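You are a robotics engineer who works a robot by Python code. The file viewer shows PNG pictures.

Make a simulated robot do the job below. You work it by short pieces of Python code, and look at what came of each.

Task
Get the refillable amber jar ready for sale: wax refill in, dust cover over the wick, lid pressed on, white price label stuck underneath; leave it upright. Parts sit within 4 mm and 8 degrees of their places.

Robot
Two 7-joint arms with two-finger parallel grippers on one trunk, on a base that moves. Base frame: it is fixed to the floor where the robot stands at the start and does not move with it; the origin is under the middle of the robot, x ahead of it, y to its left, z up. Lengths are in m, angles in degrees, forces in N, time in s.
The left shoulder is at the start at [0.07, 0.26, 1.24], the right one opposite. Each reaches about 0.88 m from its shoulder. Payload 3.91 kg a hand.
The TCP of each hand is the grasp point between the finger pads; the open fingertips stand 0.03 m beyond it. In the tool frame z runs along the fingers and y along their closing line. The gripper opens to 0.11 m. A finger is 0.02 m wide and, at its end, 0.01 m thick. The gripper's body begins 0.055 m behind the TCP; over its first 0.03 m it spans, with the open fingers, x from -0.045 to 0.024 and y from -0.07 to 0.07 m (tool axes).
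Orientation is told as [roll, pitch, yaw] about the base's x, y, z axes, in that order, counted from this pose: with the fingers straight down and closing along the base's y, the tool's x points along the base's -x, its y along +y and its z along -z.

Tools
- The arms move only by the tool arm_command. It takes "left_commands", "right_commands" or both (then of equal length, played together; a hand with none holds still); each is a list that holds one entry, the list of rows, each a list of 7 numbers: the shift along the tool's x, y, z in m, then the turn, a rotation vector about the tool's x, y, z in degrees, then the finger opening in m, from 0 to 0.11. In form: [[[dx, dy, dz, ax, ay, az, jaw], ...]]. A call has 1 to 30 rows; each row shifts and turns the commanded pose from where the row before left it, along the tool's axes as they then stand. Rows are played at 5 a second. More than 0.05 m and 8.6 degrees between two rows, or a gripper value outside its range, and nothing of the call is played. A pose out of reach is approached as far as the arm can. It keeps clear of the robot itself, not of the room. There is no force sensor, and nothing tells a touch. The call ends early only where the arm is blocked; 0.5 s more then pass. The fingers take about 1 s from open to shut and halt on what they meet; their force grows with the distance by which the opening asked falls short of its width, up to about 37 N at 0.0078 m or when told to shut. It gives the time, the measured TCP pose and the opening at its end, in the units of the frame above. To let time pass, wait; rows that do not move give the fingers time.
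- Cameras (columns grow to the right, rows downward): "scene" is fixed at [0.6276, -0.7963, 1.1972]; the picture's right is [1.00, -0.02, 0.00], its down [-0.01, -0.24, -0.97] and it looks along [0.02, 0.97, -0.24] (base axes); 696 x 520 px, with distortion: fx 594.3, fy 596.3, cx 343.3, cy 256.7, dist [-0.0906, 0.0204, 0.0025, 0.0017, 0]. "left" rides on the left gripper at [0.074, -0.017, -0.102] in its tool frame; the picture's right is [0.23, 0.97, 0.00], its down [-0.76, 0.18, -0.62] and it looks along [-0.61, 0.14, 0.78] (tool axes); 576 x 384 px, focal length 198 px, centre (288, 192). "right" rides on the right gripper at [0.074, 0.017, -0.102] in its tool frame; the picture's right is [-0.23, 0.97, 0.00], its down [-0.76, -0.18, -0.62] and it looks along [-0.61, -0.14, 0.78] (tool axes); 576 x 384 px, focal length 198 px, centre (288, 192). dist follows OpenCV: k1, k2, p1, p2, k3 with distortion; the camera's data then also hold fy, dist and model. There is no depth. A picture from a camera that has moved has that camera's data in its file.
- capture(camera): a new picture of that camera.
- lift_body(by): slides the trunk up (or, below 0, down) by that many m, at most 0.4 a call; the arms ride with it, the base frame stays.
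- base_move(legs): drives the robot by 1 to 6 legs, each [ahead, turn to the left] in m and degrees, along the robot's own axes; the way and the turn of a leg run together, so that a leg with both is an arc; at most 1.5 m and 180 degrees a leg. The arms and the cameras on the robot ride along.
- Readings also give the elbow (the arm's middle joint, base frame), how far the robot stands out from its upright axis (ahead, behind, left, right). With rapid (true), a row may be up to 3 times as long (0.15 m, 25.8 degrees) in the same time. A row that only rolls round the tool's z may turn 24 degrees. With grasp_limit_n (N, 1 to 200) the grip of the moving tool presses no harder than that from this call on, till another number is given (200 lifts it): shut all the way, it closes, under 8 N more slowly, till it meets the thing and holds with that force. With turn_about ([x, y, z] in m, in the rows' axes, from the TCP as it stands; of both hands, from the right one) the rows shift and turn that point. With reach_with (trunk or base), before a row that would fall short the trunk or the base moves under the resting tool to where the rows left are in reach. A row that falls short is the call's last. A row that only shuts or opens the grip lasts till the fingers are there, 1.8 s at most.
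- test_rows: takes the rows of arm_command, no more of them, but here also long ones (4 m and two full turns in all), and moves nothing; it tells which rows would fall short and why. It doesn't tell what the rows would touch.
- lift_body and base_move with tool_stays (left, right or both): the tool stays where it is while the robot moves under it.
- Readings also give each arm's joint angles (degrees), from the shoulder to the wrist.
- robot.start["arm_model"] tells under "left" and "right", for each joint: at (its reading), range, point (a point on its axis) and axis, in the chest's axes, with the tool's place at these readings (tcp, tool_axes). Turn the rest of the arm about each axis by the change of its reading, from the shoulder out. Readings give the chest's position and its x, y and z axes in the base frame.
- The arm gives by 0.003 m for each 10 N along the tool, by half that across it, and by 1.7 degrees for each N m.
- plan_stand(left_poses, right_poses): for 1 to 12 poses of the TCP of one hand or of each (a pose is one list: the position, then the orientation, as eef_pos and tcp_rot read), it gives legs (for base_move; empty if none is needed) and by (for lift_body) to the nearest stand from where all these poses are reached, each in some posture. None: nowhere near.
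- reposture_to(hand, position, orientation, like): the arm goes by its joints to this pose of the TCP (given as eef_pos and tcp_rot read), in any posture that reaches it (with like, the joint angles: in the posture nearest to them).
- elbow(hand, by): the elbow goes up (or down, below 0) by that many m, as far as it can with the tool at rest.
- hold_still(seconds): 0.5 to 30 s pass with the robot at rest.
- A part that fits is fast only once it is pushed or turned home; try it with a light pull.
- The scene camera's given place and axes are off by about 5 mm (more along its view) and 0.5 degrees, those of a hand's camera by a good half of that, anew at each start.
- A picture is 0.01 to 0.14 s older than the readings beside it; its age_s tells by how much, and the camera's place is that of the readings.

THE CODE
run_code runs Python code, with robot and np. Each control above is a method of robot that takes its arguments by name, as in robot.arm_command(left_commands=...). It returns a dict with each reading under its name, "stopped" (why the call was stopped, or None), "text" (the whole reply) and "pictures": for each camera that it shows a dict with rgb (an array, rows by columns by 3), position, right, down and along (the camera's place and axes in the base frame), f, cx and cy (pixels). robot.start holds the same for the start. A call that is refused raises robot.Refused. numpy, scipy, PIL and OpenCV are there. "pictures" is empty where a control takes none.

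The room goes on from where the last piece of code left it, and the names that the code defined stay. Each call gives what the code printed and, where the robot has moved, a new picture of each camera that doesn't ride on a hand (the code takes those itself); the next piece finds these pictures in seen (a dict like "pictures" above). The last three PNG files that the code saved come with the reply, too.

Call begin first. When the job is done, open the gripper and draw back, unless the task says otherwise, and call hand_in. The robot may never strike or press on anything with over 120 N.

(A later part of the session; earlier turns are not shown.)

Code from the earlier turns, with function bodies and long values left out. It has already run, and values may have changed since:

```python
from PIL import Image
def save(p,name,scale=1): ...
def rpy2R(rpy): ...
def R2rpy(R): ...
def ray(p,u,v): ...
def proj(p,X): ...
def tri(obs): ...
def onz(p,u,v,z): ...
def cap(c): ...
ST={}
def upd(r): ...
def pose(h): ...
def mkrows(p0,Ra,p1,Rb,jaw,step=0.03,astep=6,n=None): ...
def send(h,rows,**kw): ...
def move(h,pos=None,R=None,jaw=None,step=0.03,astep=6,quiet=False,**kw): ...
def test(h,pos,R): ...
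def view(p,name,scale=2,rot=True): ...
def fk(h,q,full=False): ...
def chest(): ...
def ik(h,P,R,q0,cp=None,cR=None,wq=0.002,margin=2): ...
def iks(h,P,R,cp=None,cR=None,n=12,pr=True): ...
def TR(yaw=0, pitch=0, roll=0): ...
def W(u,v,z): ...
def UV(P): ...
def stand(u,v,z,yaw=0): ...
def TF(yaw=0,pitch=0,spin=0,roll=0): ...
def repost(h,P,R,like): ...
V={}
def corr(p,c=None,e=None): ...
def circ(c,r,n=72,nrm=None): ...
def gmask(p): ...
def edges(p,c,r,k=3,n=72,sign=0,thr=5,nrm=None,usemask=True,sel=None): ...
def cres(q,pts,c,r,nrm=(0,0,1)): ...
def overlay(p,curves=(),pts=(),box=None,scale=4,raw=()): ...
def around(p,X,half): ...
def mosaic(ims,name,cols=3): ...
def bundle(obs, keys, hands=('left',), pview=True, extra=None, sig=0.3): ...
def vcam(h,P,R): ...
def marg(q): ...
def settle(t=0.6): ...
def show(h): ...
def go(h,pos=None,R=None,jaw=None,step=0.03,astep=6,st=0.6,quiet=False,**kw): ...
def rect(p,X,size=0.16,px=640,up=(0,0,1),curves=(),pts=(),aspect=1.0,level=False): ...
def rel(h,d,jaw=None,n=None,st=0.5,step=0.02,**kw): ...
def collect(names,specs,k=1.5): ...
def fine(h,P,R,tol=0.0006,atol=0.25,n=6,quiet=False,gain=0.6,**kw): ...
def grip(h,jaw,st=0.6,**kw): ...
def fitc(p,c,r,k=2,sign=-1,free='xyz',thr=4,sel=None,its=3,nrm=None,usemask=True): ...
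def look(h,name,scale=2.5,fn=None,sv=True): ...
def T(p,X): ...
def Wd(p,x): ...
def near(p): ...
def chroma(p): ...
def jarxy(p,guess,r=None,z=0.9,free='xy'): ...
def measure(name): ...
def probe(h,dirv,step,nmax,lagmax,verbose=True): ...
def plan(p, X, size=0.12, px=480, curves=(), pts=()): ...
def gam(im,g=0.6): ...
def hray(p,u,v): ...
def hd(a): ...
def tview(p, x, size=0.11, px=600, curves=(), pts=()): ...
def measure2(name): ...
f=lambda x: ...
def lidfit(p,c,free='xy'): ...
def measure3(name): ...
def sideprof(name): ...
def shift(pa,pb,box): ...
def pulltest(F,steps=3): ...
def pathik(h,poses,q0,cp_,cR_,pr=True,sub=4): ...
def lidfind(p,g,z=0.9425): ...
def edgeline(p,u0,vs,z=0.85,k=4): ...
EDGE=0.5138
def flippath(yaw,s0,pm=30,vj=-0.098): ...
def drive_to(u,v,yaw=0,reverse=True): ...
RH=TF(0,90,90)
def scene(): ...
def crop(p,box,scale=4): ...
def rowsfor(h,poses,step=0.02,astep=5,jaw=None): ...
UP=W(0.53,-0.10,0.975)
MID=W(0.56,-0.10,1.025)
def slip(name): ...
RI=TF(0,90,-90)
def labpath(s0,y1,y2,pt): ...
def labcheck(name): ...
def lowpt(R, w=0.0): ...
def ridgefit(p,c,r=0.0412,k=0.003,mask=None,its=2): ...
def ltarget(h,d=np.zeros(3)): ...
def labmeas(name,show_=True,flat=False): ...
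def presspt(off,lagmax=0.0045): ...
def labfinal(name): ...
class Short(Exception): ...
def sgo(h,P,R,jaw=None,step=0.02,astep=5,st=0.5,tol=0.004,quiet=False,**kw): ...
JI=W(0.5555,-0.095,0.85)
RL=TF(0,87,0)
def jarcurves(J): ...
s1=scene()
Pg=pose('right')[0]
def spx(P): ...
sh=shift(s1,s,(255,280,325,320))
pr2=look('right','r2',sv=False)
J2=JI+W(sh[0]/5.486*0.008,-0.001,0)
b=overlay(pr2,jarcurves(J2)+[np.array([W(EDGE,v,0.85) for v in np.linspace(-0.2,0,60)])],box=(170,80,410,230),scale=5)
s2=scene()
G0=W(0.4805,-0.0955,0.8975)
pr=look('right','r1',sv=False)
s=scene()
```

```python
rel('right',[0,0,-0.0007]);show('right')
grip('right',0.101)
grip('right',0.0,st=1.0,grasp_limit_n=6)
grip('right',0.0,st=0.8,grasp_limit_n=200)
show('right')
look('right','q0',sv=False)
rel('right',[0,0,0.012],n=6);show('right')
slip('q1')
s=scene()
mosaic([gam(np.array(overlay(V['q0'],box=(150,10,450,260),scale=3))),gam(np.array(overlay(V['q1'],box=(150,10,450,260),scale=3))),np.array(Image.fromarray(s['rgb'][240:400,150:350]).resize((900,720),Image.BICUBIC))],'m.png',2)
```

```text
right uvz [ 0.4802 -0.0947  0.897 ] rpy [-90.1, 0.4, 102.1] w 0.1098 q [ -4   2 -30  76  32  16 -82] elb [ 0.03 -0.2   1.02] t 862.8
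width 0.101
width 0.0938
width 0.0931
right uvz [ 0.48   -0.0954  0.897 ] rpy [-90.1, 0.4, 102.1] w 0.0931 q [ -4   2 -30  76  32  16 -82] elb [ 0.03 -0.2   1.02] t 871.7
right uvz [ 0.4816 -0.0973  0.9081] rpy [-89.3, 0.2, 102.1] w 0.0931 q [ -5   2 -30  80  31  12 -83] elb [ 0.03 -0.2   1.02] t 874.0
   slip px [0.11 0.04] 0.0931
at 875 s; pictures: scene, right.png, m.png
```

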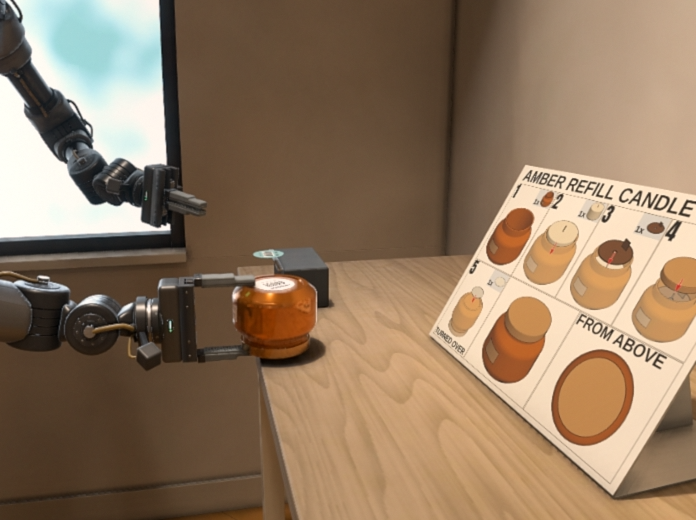

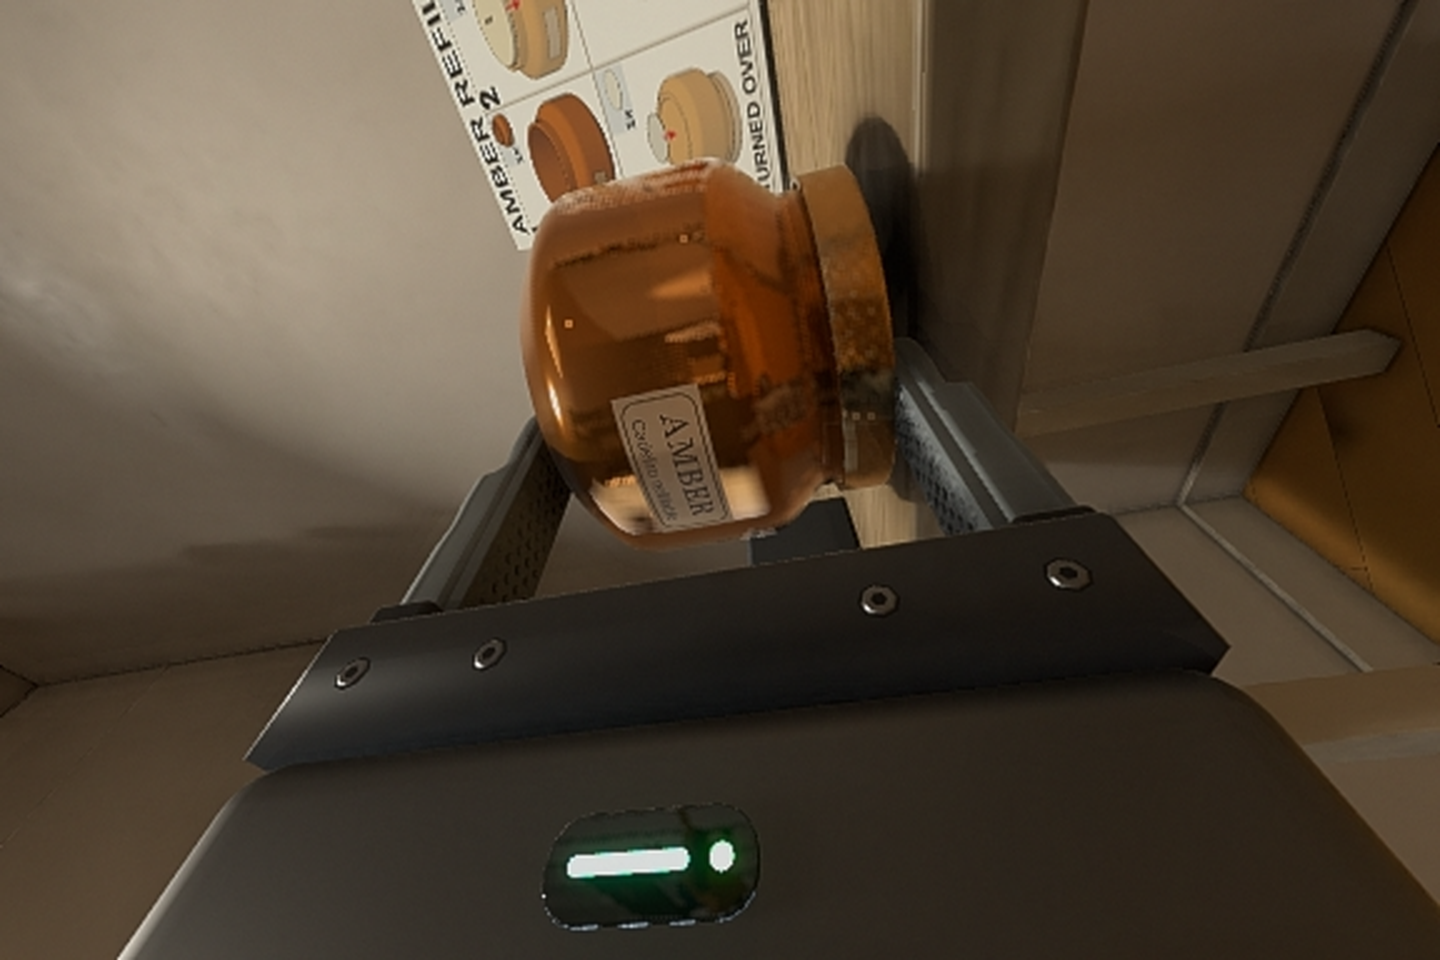

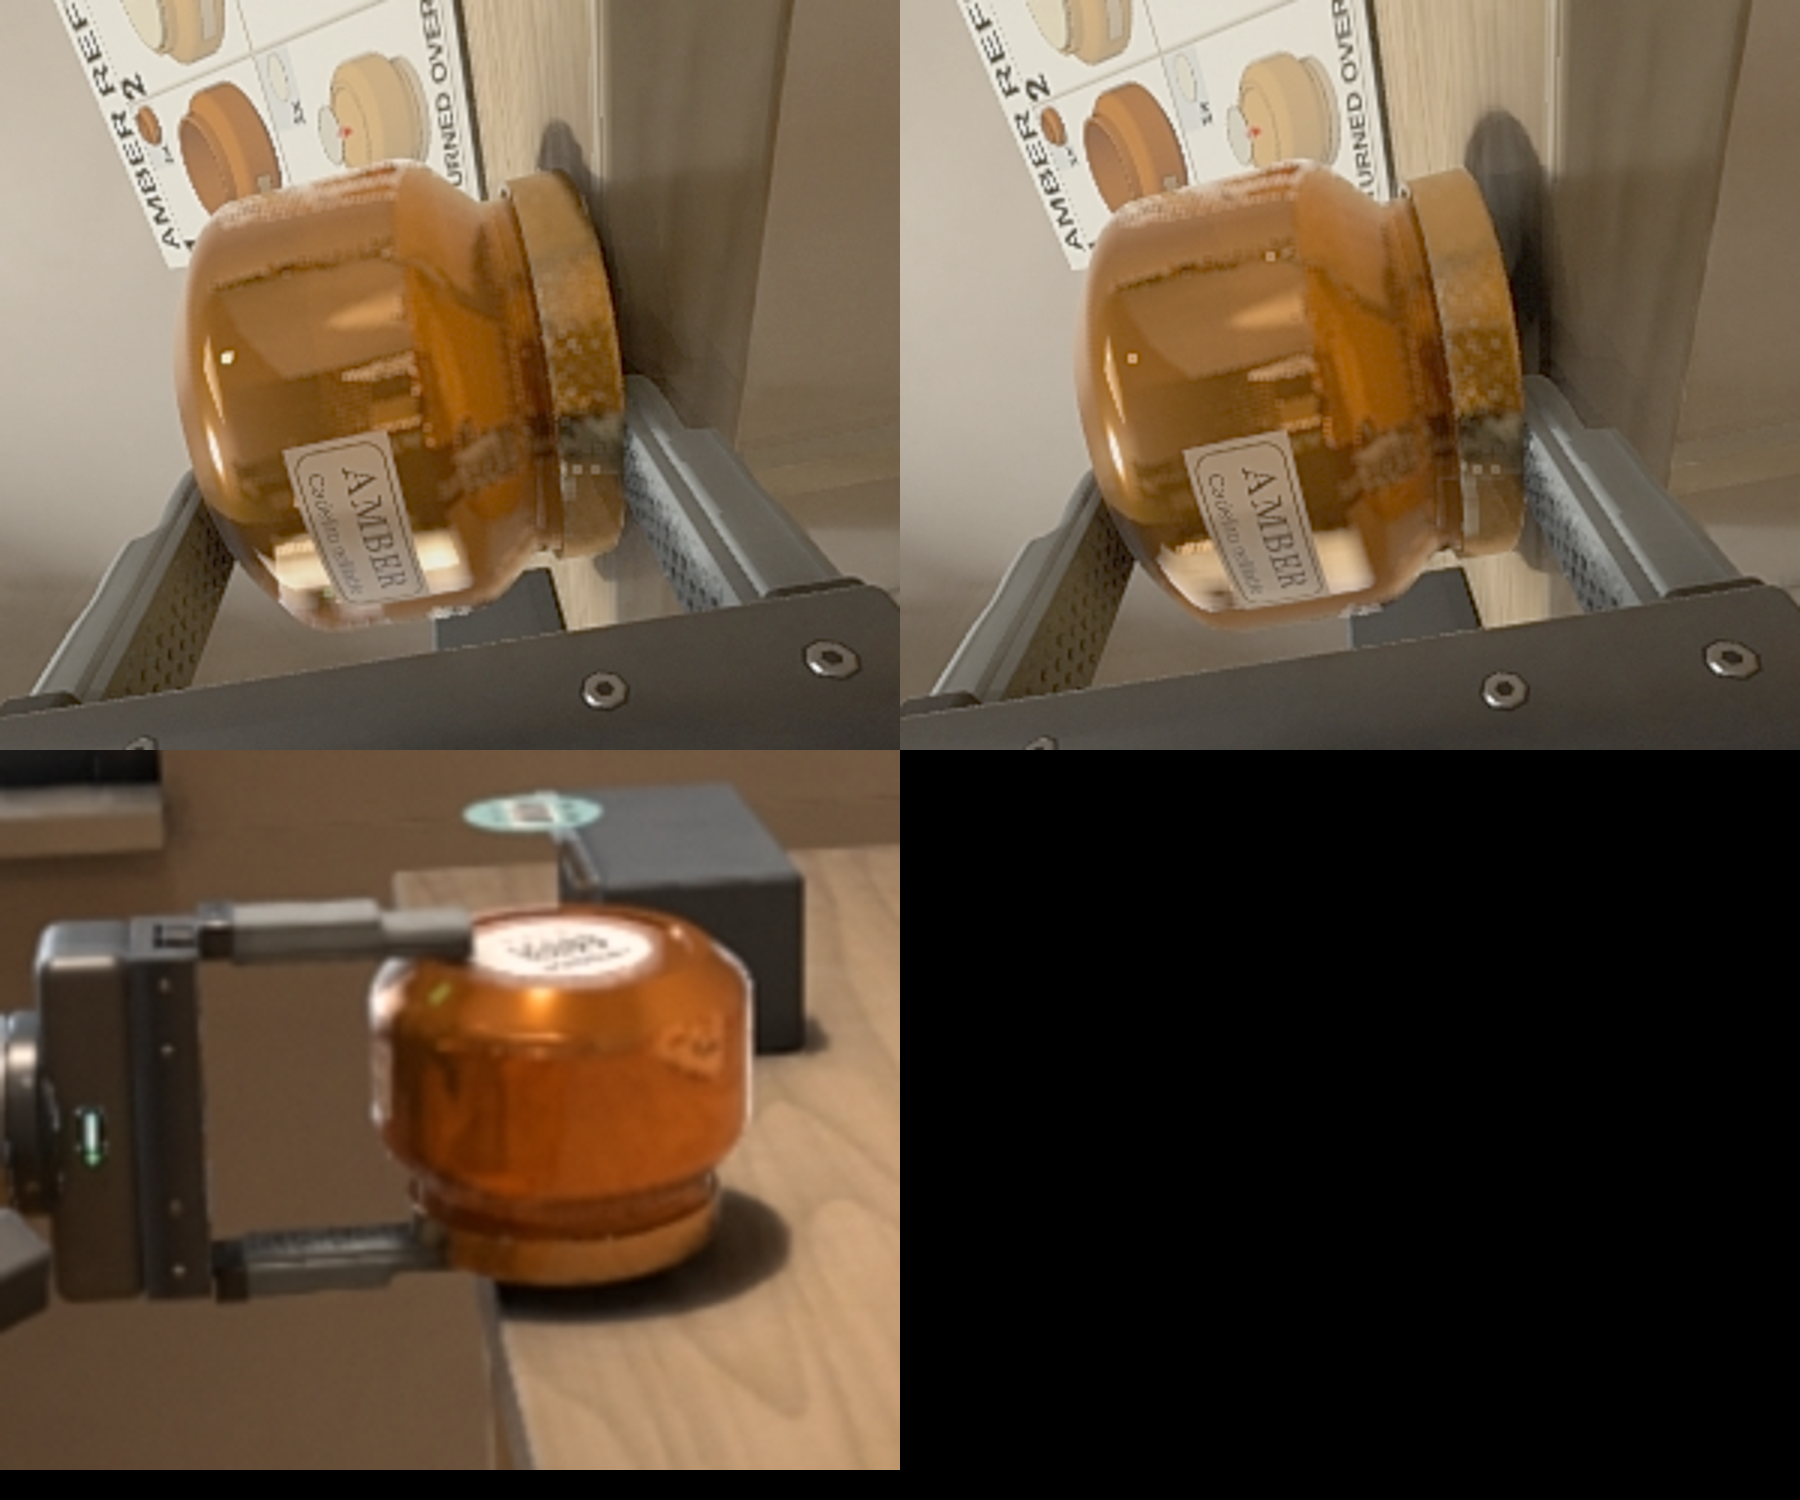

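```python
print(UV(UP),UV(MID))
sgo('right',W(0.485,-0.097,0.945),RI,step=0.006);slip('q1')
sgo('right',UP,RI,step=0.008);slip('q1')
sgo('right',MID,TF(0,30,-90),step=0.008,astep=2);slip('q2')
```

```text
[ 0.53  -0.1    0.975] [ 0.56  -0.1    1.025]
right uvz [ 0.4833 -0.0977  0.9436] rpy [-89.7, -0.2, 102.7] w 0.0931 q [ -6   4 -31  89  31   7 -85] elb [ 0.02 -0.21  1.02] t 879.4
   slip px [0.28 0.42] 0.0931
right uvz [ 0.5287 -0.0977  0.9773] rpy [-90.0, 0.1, 102.2] w 0.0931 q [  0   4 -30  89  30   1 -86] elb [ 0.06 -0.21  1.02] t 883.0
   slip px [0.28 0.48] 0.0931
right uvz [ 0.5597 -0.1014  1.0232] rpy [-30.5, 0.1, 102.1] w 0.0931 q [  27    6  -38   98   55  -93 -106] elb [ 0.23 -0.22  1.07] t 891.5
   slip px None 0.0931
at 892 s; pictures: scene, right.png
```

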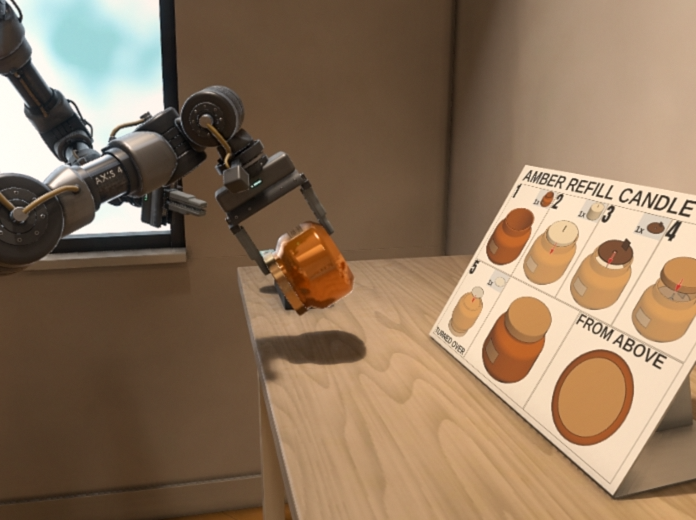

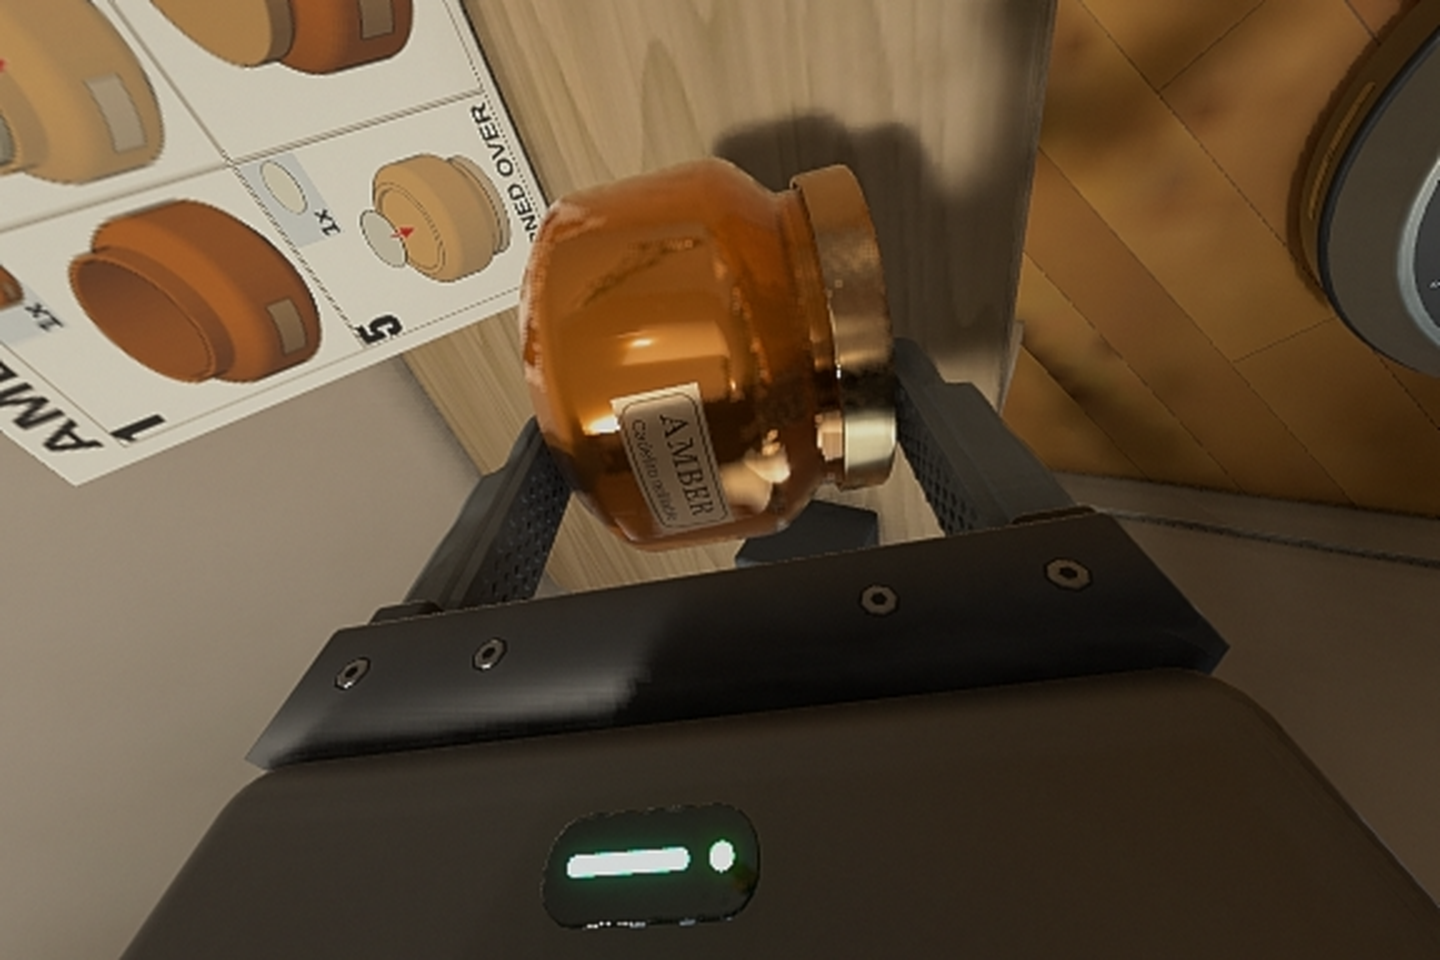

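```python
sgo('right',MID,TF(0,30,0),step=0.008,astep=3);look('right','q3',fn='right')
s=scene();Image.fromarray(s['rgb'][190:340,220:400]).resize((1080,900),Image.BICUBIC).save('s.png')
```

```text
right uvz [ 0.5633 -0.0999  1.0249] rpy [0.0, -29.7, 12.4] w 0.0931 q [ 31   5 -41  94  71 -94 -30] elb [ 0.24 -0.22  1.08] t 900.9
at 902 s; pictures: scene, right.png, s.png
```

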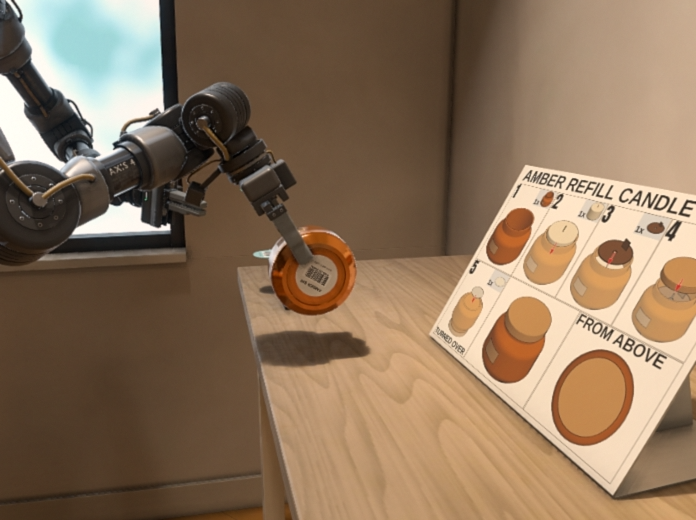

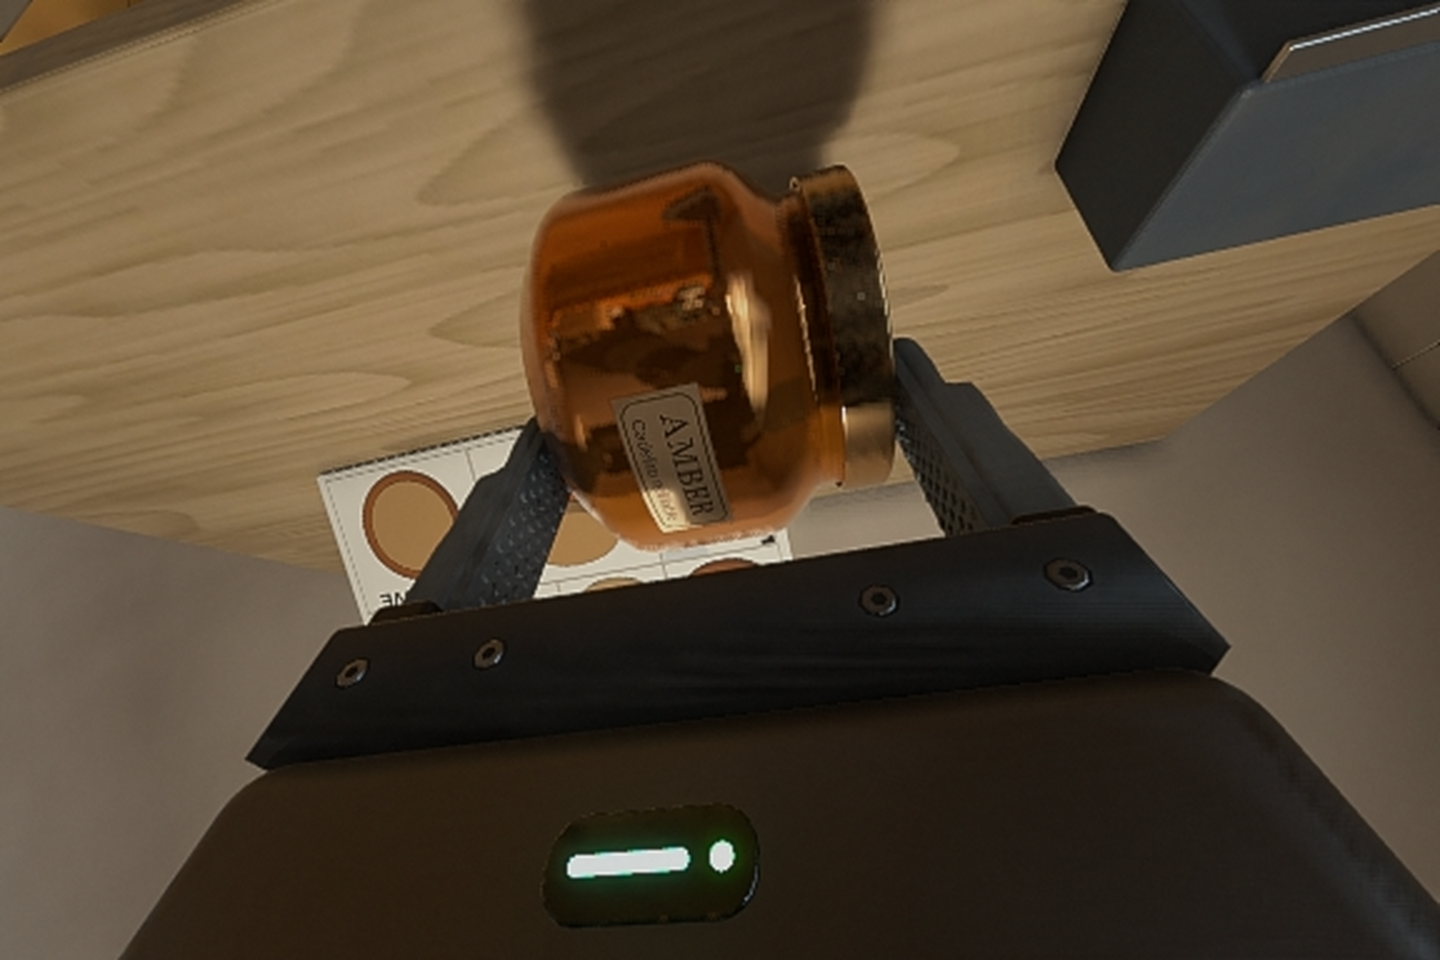

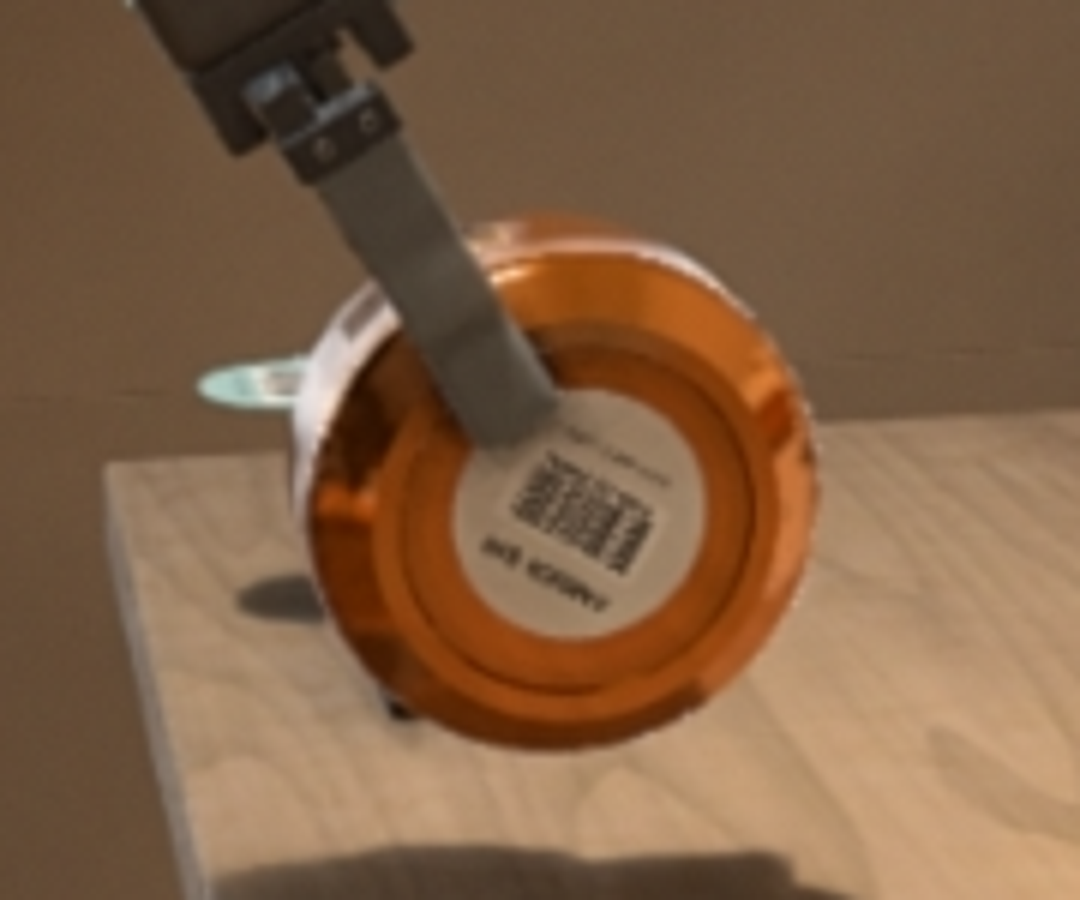

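```python
sgo('right',MID,TF(0,30,45),step=0.008,astep=3)
s=scene();a=np.array(Image.fromarray(s['rgb'][190:340,220:400]).resize((900,750),Image.BICUBIC))
sgo('right',MID,TF(0,30,90),step=0.008,astep=3);look('right','q4',fn='right')
s=scene();b=np.array(Image.fromarray(s['rgb'][190:340,220:400]).resize((900,750),Image.BICUBIC))
mosaic([a,b],'s.png',2)
test('right',UP,RH)
```

```text
right uvz [ 0.5569 -0.0999  1.0239] rpy [22.5, -20.9, -37.0] w 0.0931 q [ 30   6 -42  96  68 -94  19] elb [ 0.24 -0.22  1.08] t 908.1
right uvz [ 0.561  -0.1003  1.0255] rpy [29.9, 0.1, -77.9] w 0.0931 q [ 31   6 -43  95  70 -95  63] elb [ 0.25 -0.22  1.09] t 912.4
every row is in reach
at 914 s; pictures: scene, right.png, s.png
```

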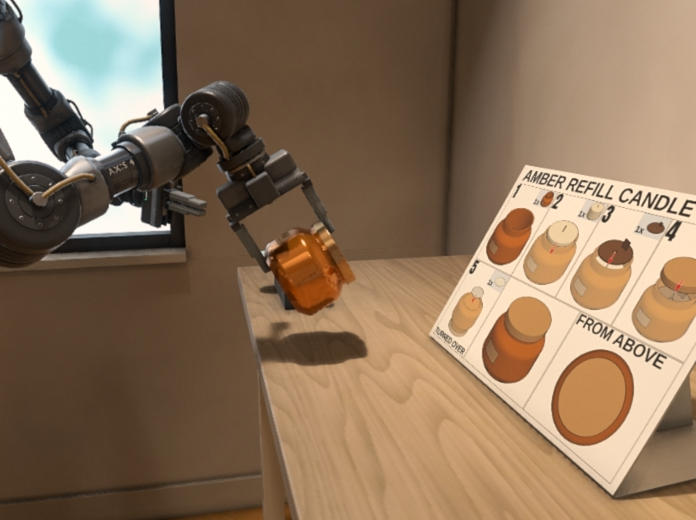

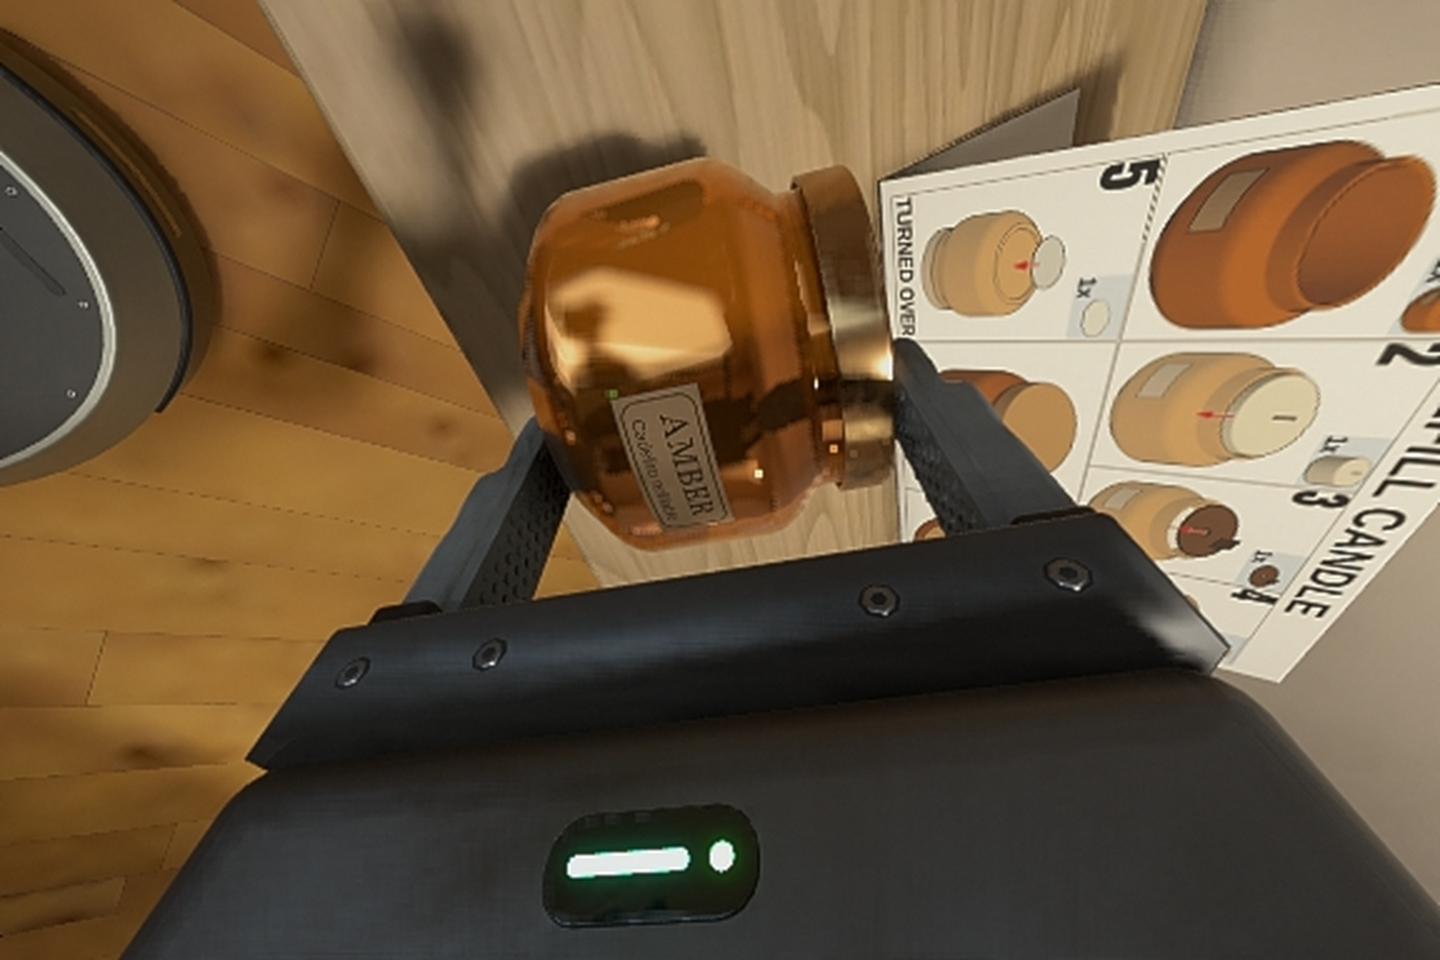

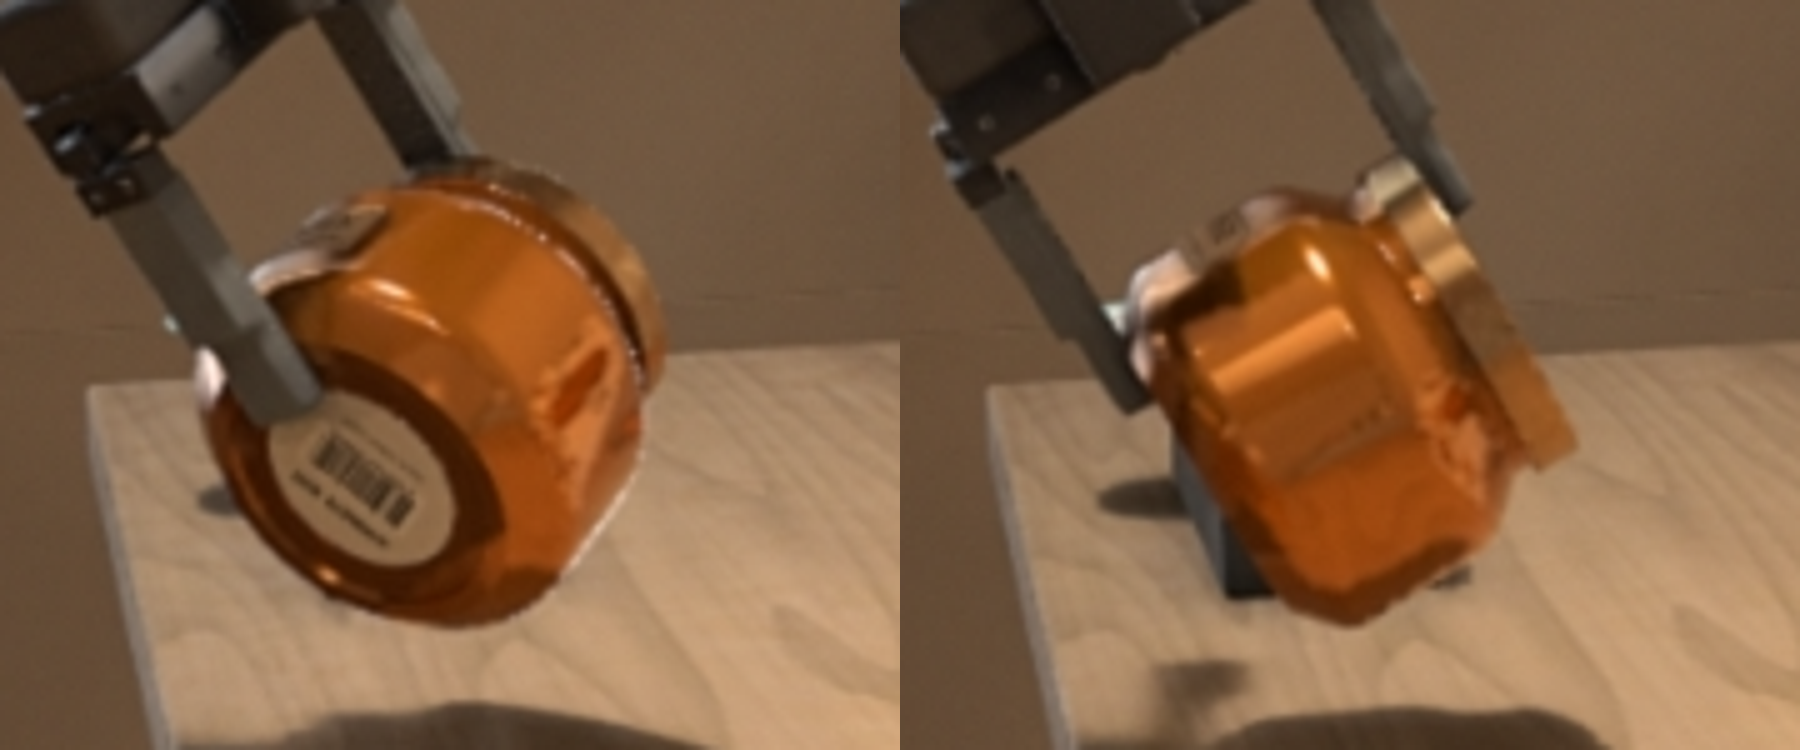

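```python
sgo('right',(UP+MID)/2,TF(0,60,90),step=0.008,astep=2)
if UV(np.array(ST['right_elbow']))[2]>1.08:
    r=upd(robot.elbow(hand='right',by=-0.06));show('right')
sgo('right',UP,RH,step=0.008,astep=2);look('right','q5',fn='right')
test('right',W(0.480,-0.10,0.897),RH)
```

```text
right uvz [ 0.5446 -0.101   0.9994] rpy [59.6, -0.1, -77.6] w 0.0932 q [  4  -6 -19 104  27 -47  75] elb [ 0.09 -0.16  1.02] t 920.5
right uvz [ 0.5305 -0.0984  0.9756] rpy [90.1, 0.0, -77.8] w 0.0932 q [ -2  -2 -20  89  20   3  88] elb [ 0.04 -0.18  1.02] t 924.9
every row is in reach
at 926 s; pictures: scene, right.png
```

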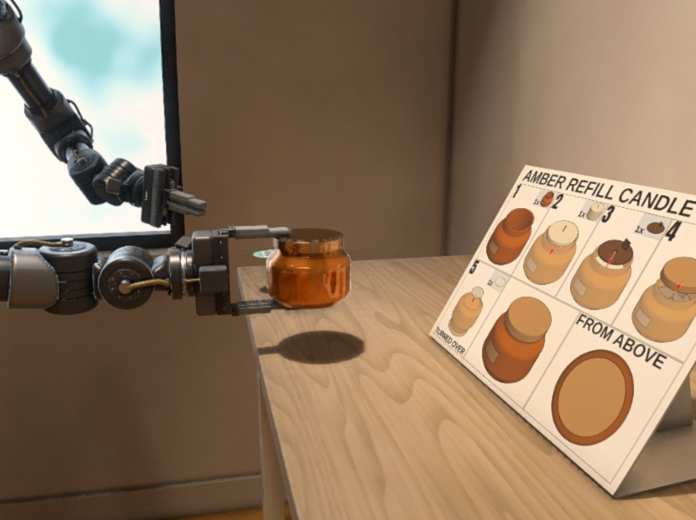

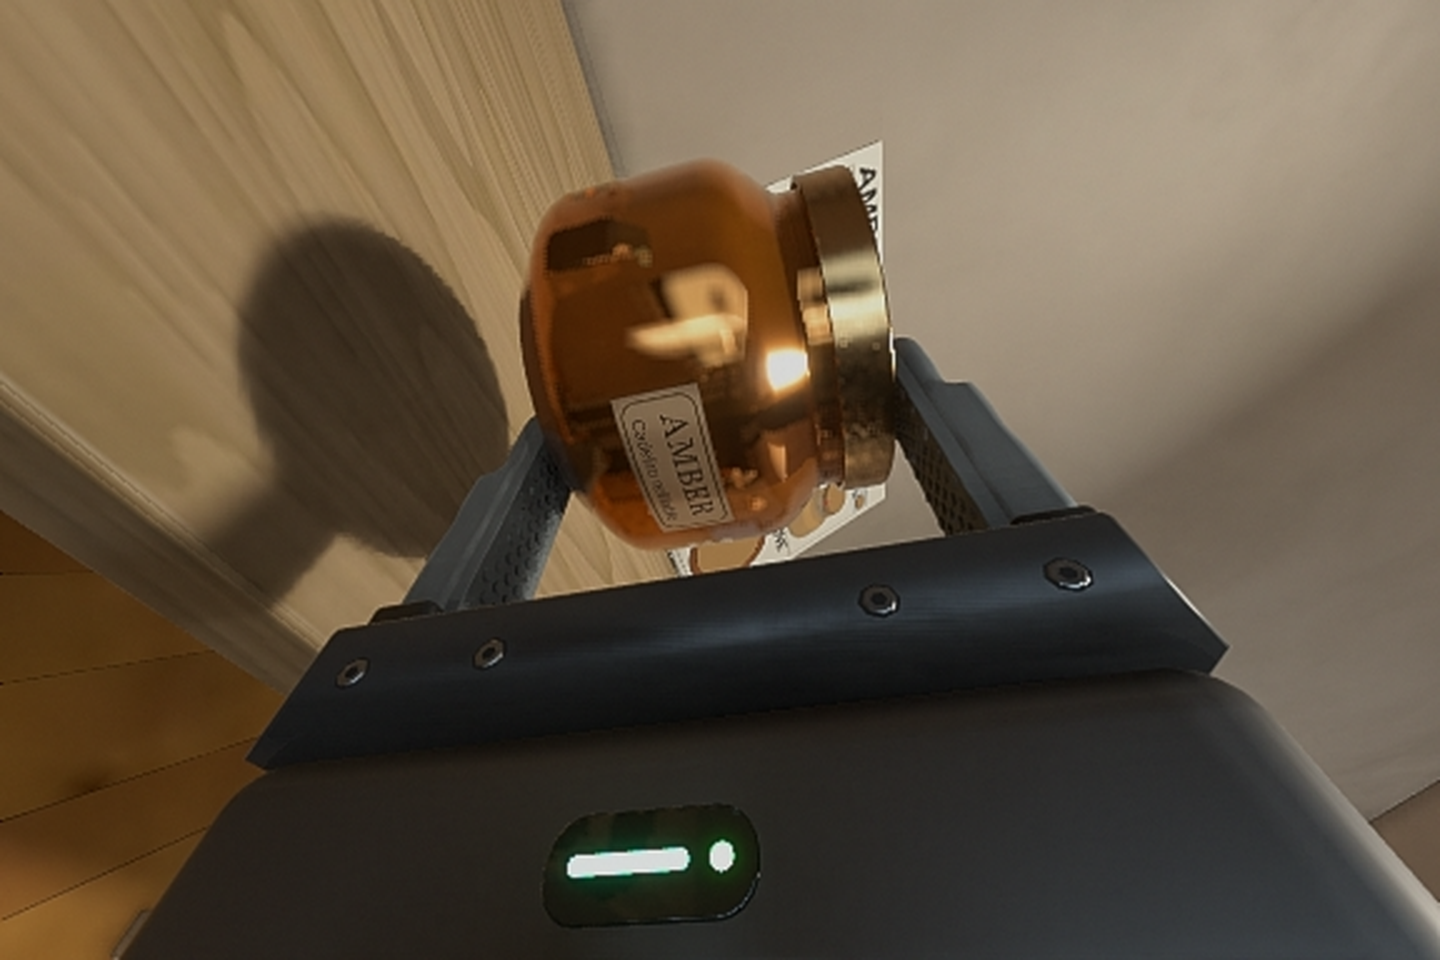

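```python
sgo('right',W(0.480,-0.10,0.935),RH,step=0.008)
sgo('right',W(0.4795,-0.10,0.913),RH,step=0.005)
fine('right',W(0.4795,-0.10,0.913),RH,tol=0.001,n=3,gain=0.5)
show('right')
p=look('right','q6',sv=False)
edge=np.array([W(EDGE,v,0.85) for v in np.linspace(-0.25,0.0,80)])
s=scene()
mosaic([gam(np.array(overlay(p,[edge],box=(130,30,430,260),scale=4))),np.array(Image.fromarray(s['rgb'][245:395,120:360]).resize((1200,750),Image.BICUBIC))],'m.png',1)
```

```text
right uvz [ 0.4804 -0.0999  0.935 ] rpy [90.1, 0.0, -77.8] w 0.0932 q [ -8  -2 -21  88  20  11  89] elb [ 0.01 -0.18  1.02] t 931.0
right uvz [ 0.4788 -0.0991  0.9139] rpy [90.1, 0.0, -77.8] w 0.0932 q [ -8  -2 -20  83  20  15  90] elb [ 0.01 -0.18  1.02] t 933.0
fine 1 err mm [ 0.3 -0.5  0. ] deg [ 0.02 -0.1  -0.1 ]
right uvz [ 0.4797 -0.1006  0.913 ] rpy [90.1, 0.0, -77.8] w 0.0932 q [ -8  -2 -20  82  20  15  90] elb [ 0.01 -0.18  1.02] t 934.5
at 935 s; pictures: scene, m.png
```

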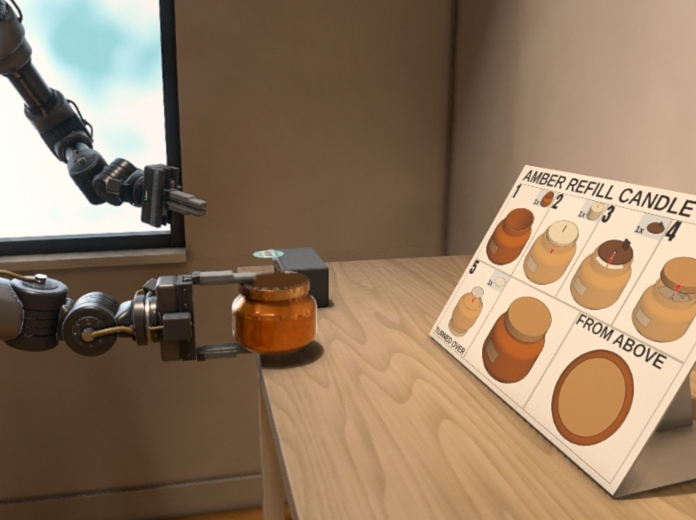

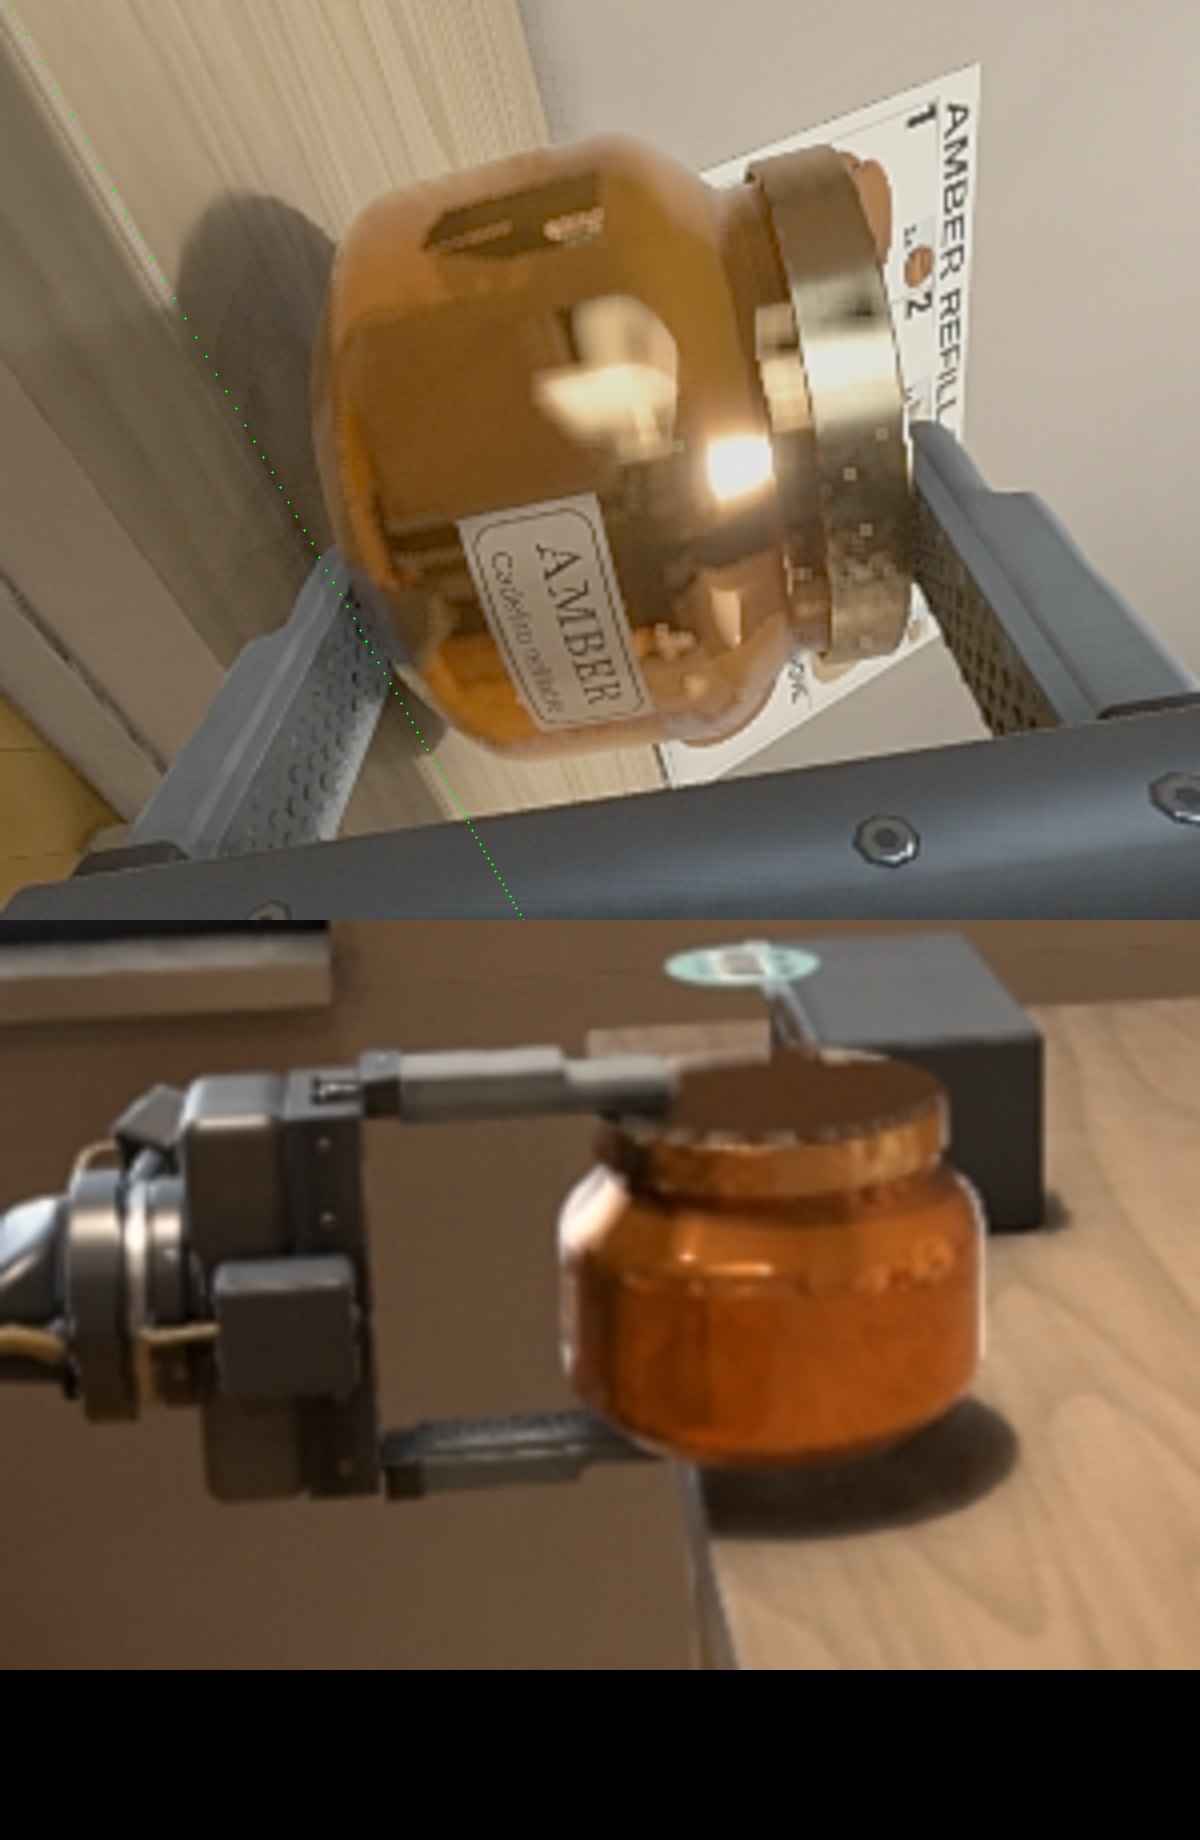

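```python
sgo('right',W(0.4797,-0.1005,0.903),RH,step=0.003)
for i in range(5):
    z=pose('right')[0][2]
    if z<0.8976: break
    d=min(0.003,z-0.8968)
    rel('right',[0,0,-d],n=2);show('right')
    print('  moved',round(z-pose('right')[0][2],4),'of',round(d,4))
    if z-pose('right')[0][2]<0.3*d and d>0.0015: break
p=look('right','q7',sv=False)
s=scene()
mosaic([gam(np.array(overlay(p,[edge],box=(130,30,430,260),scale=4))),np.array(Image.fromarray(s['rgb'][245:395,120:360]).resize((1200,750),Image.BICUBIC))],'m.png',1)
```

```text
right uvz [ 0.4797 -0.1009  0.9032] rpy [90.1, 0.0, -77.8] w 0.0932 q [ -7  -2 -20  80  20  17  91] elb [ 0.01 -0.18  1.02] t 938.6
right uvz [ 0.4803 -0.0998  0.899 ] rpy [90.1, 0.0, -77.8] w 0.0932 q [ -7  -2 -19  79  20  18  91] elb [ 0.02 -0.18  1.02] t 940.4
  moved 0.0042 of 0.003
right uvz [ 0.48   -0.1007  0.8975] rpy [90.1, 0.0, -77.8] w 0.0932 q [ -7  -2 -19  78  20  18  91] elb [ 0.02 -0.18  1.02] t 941.7
  moved 0.0015 of 0.0022
at 942 s; pictures: scene, m.png
```

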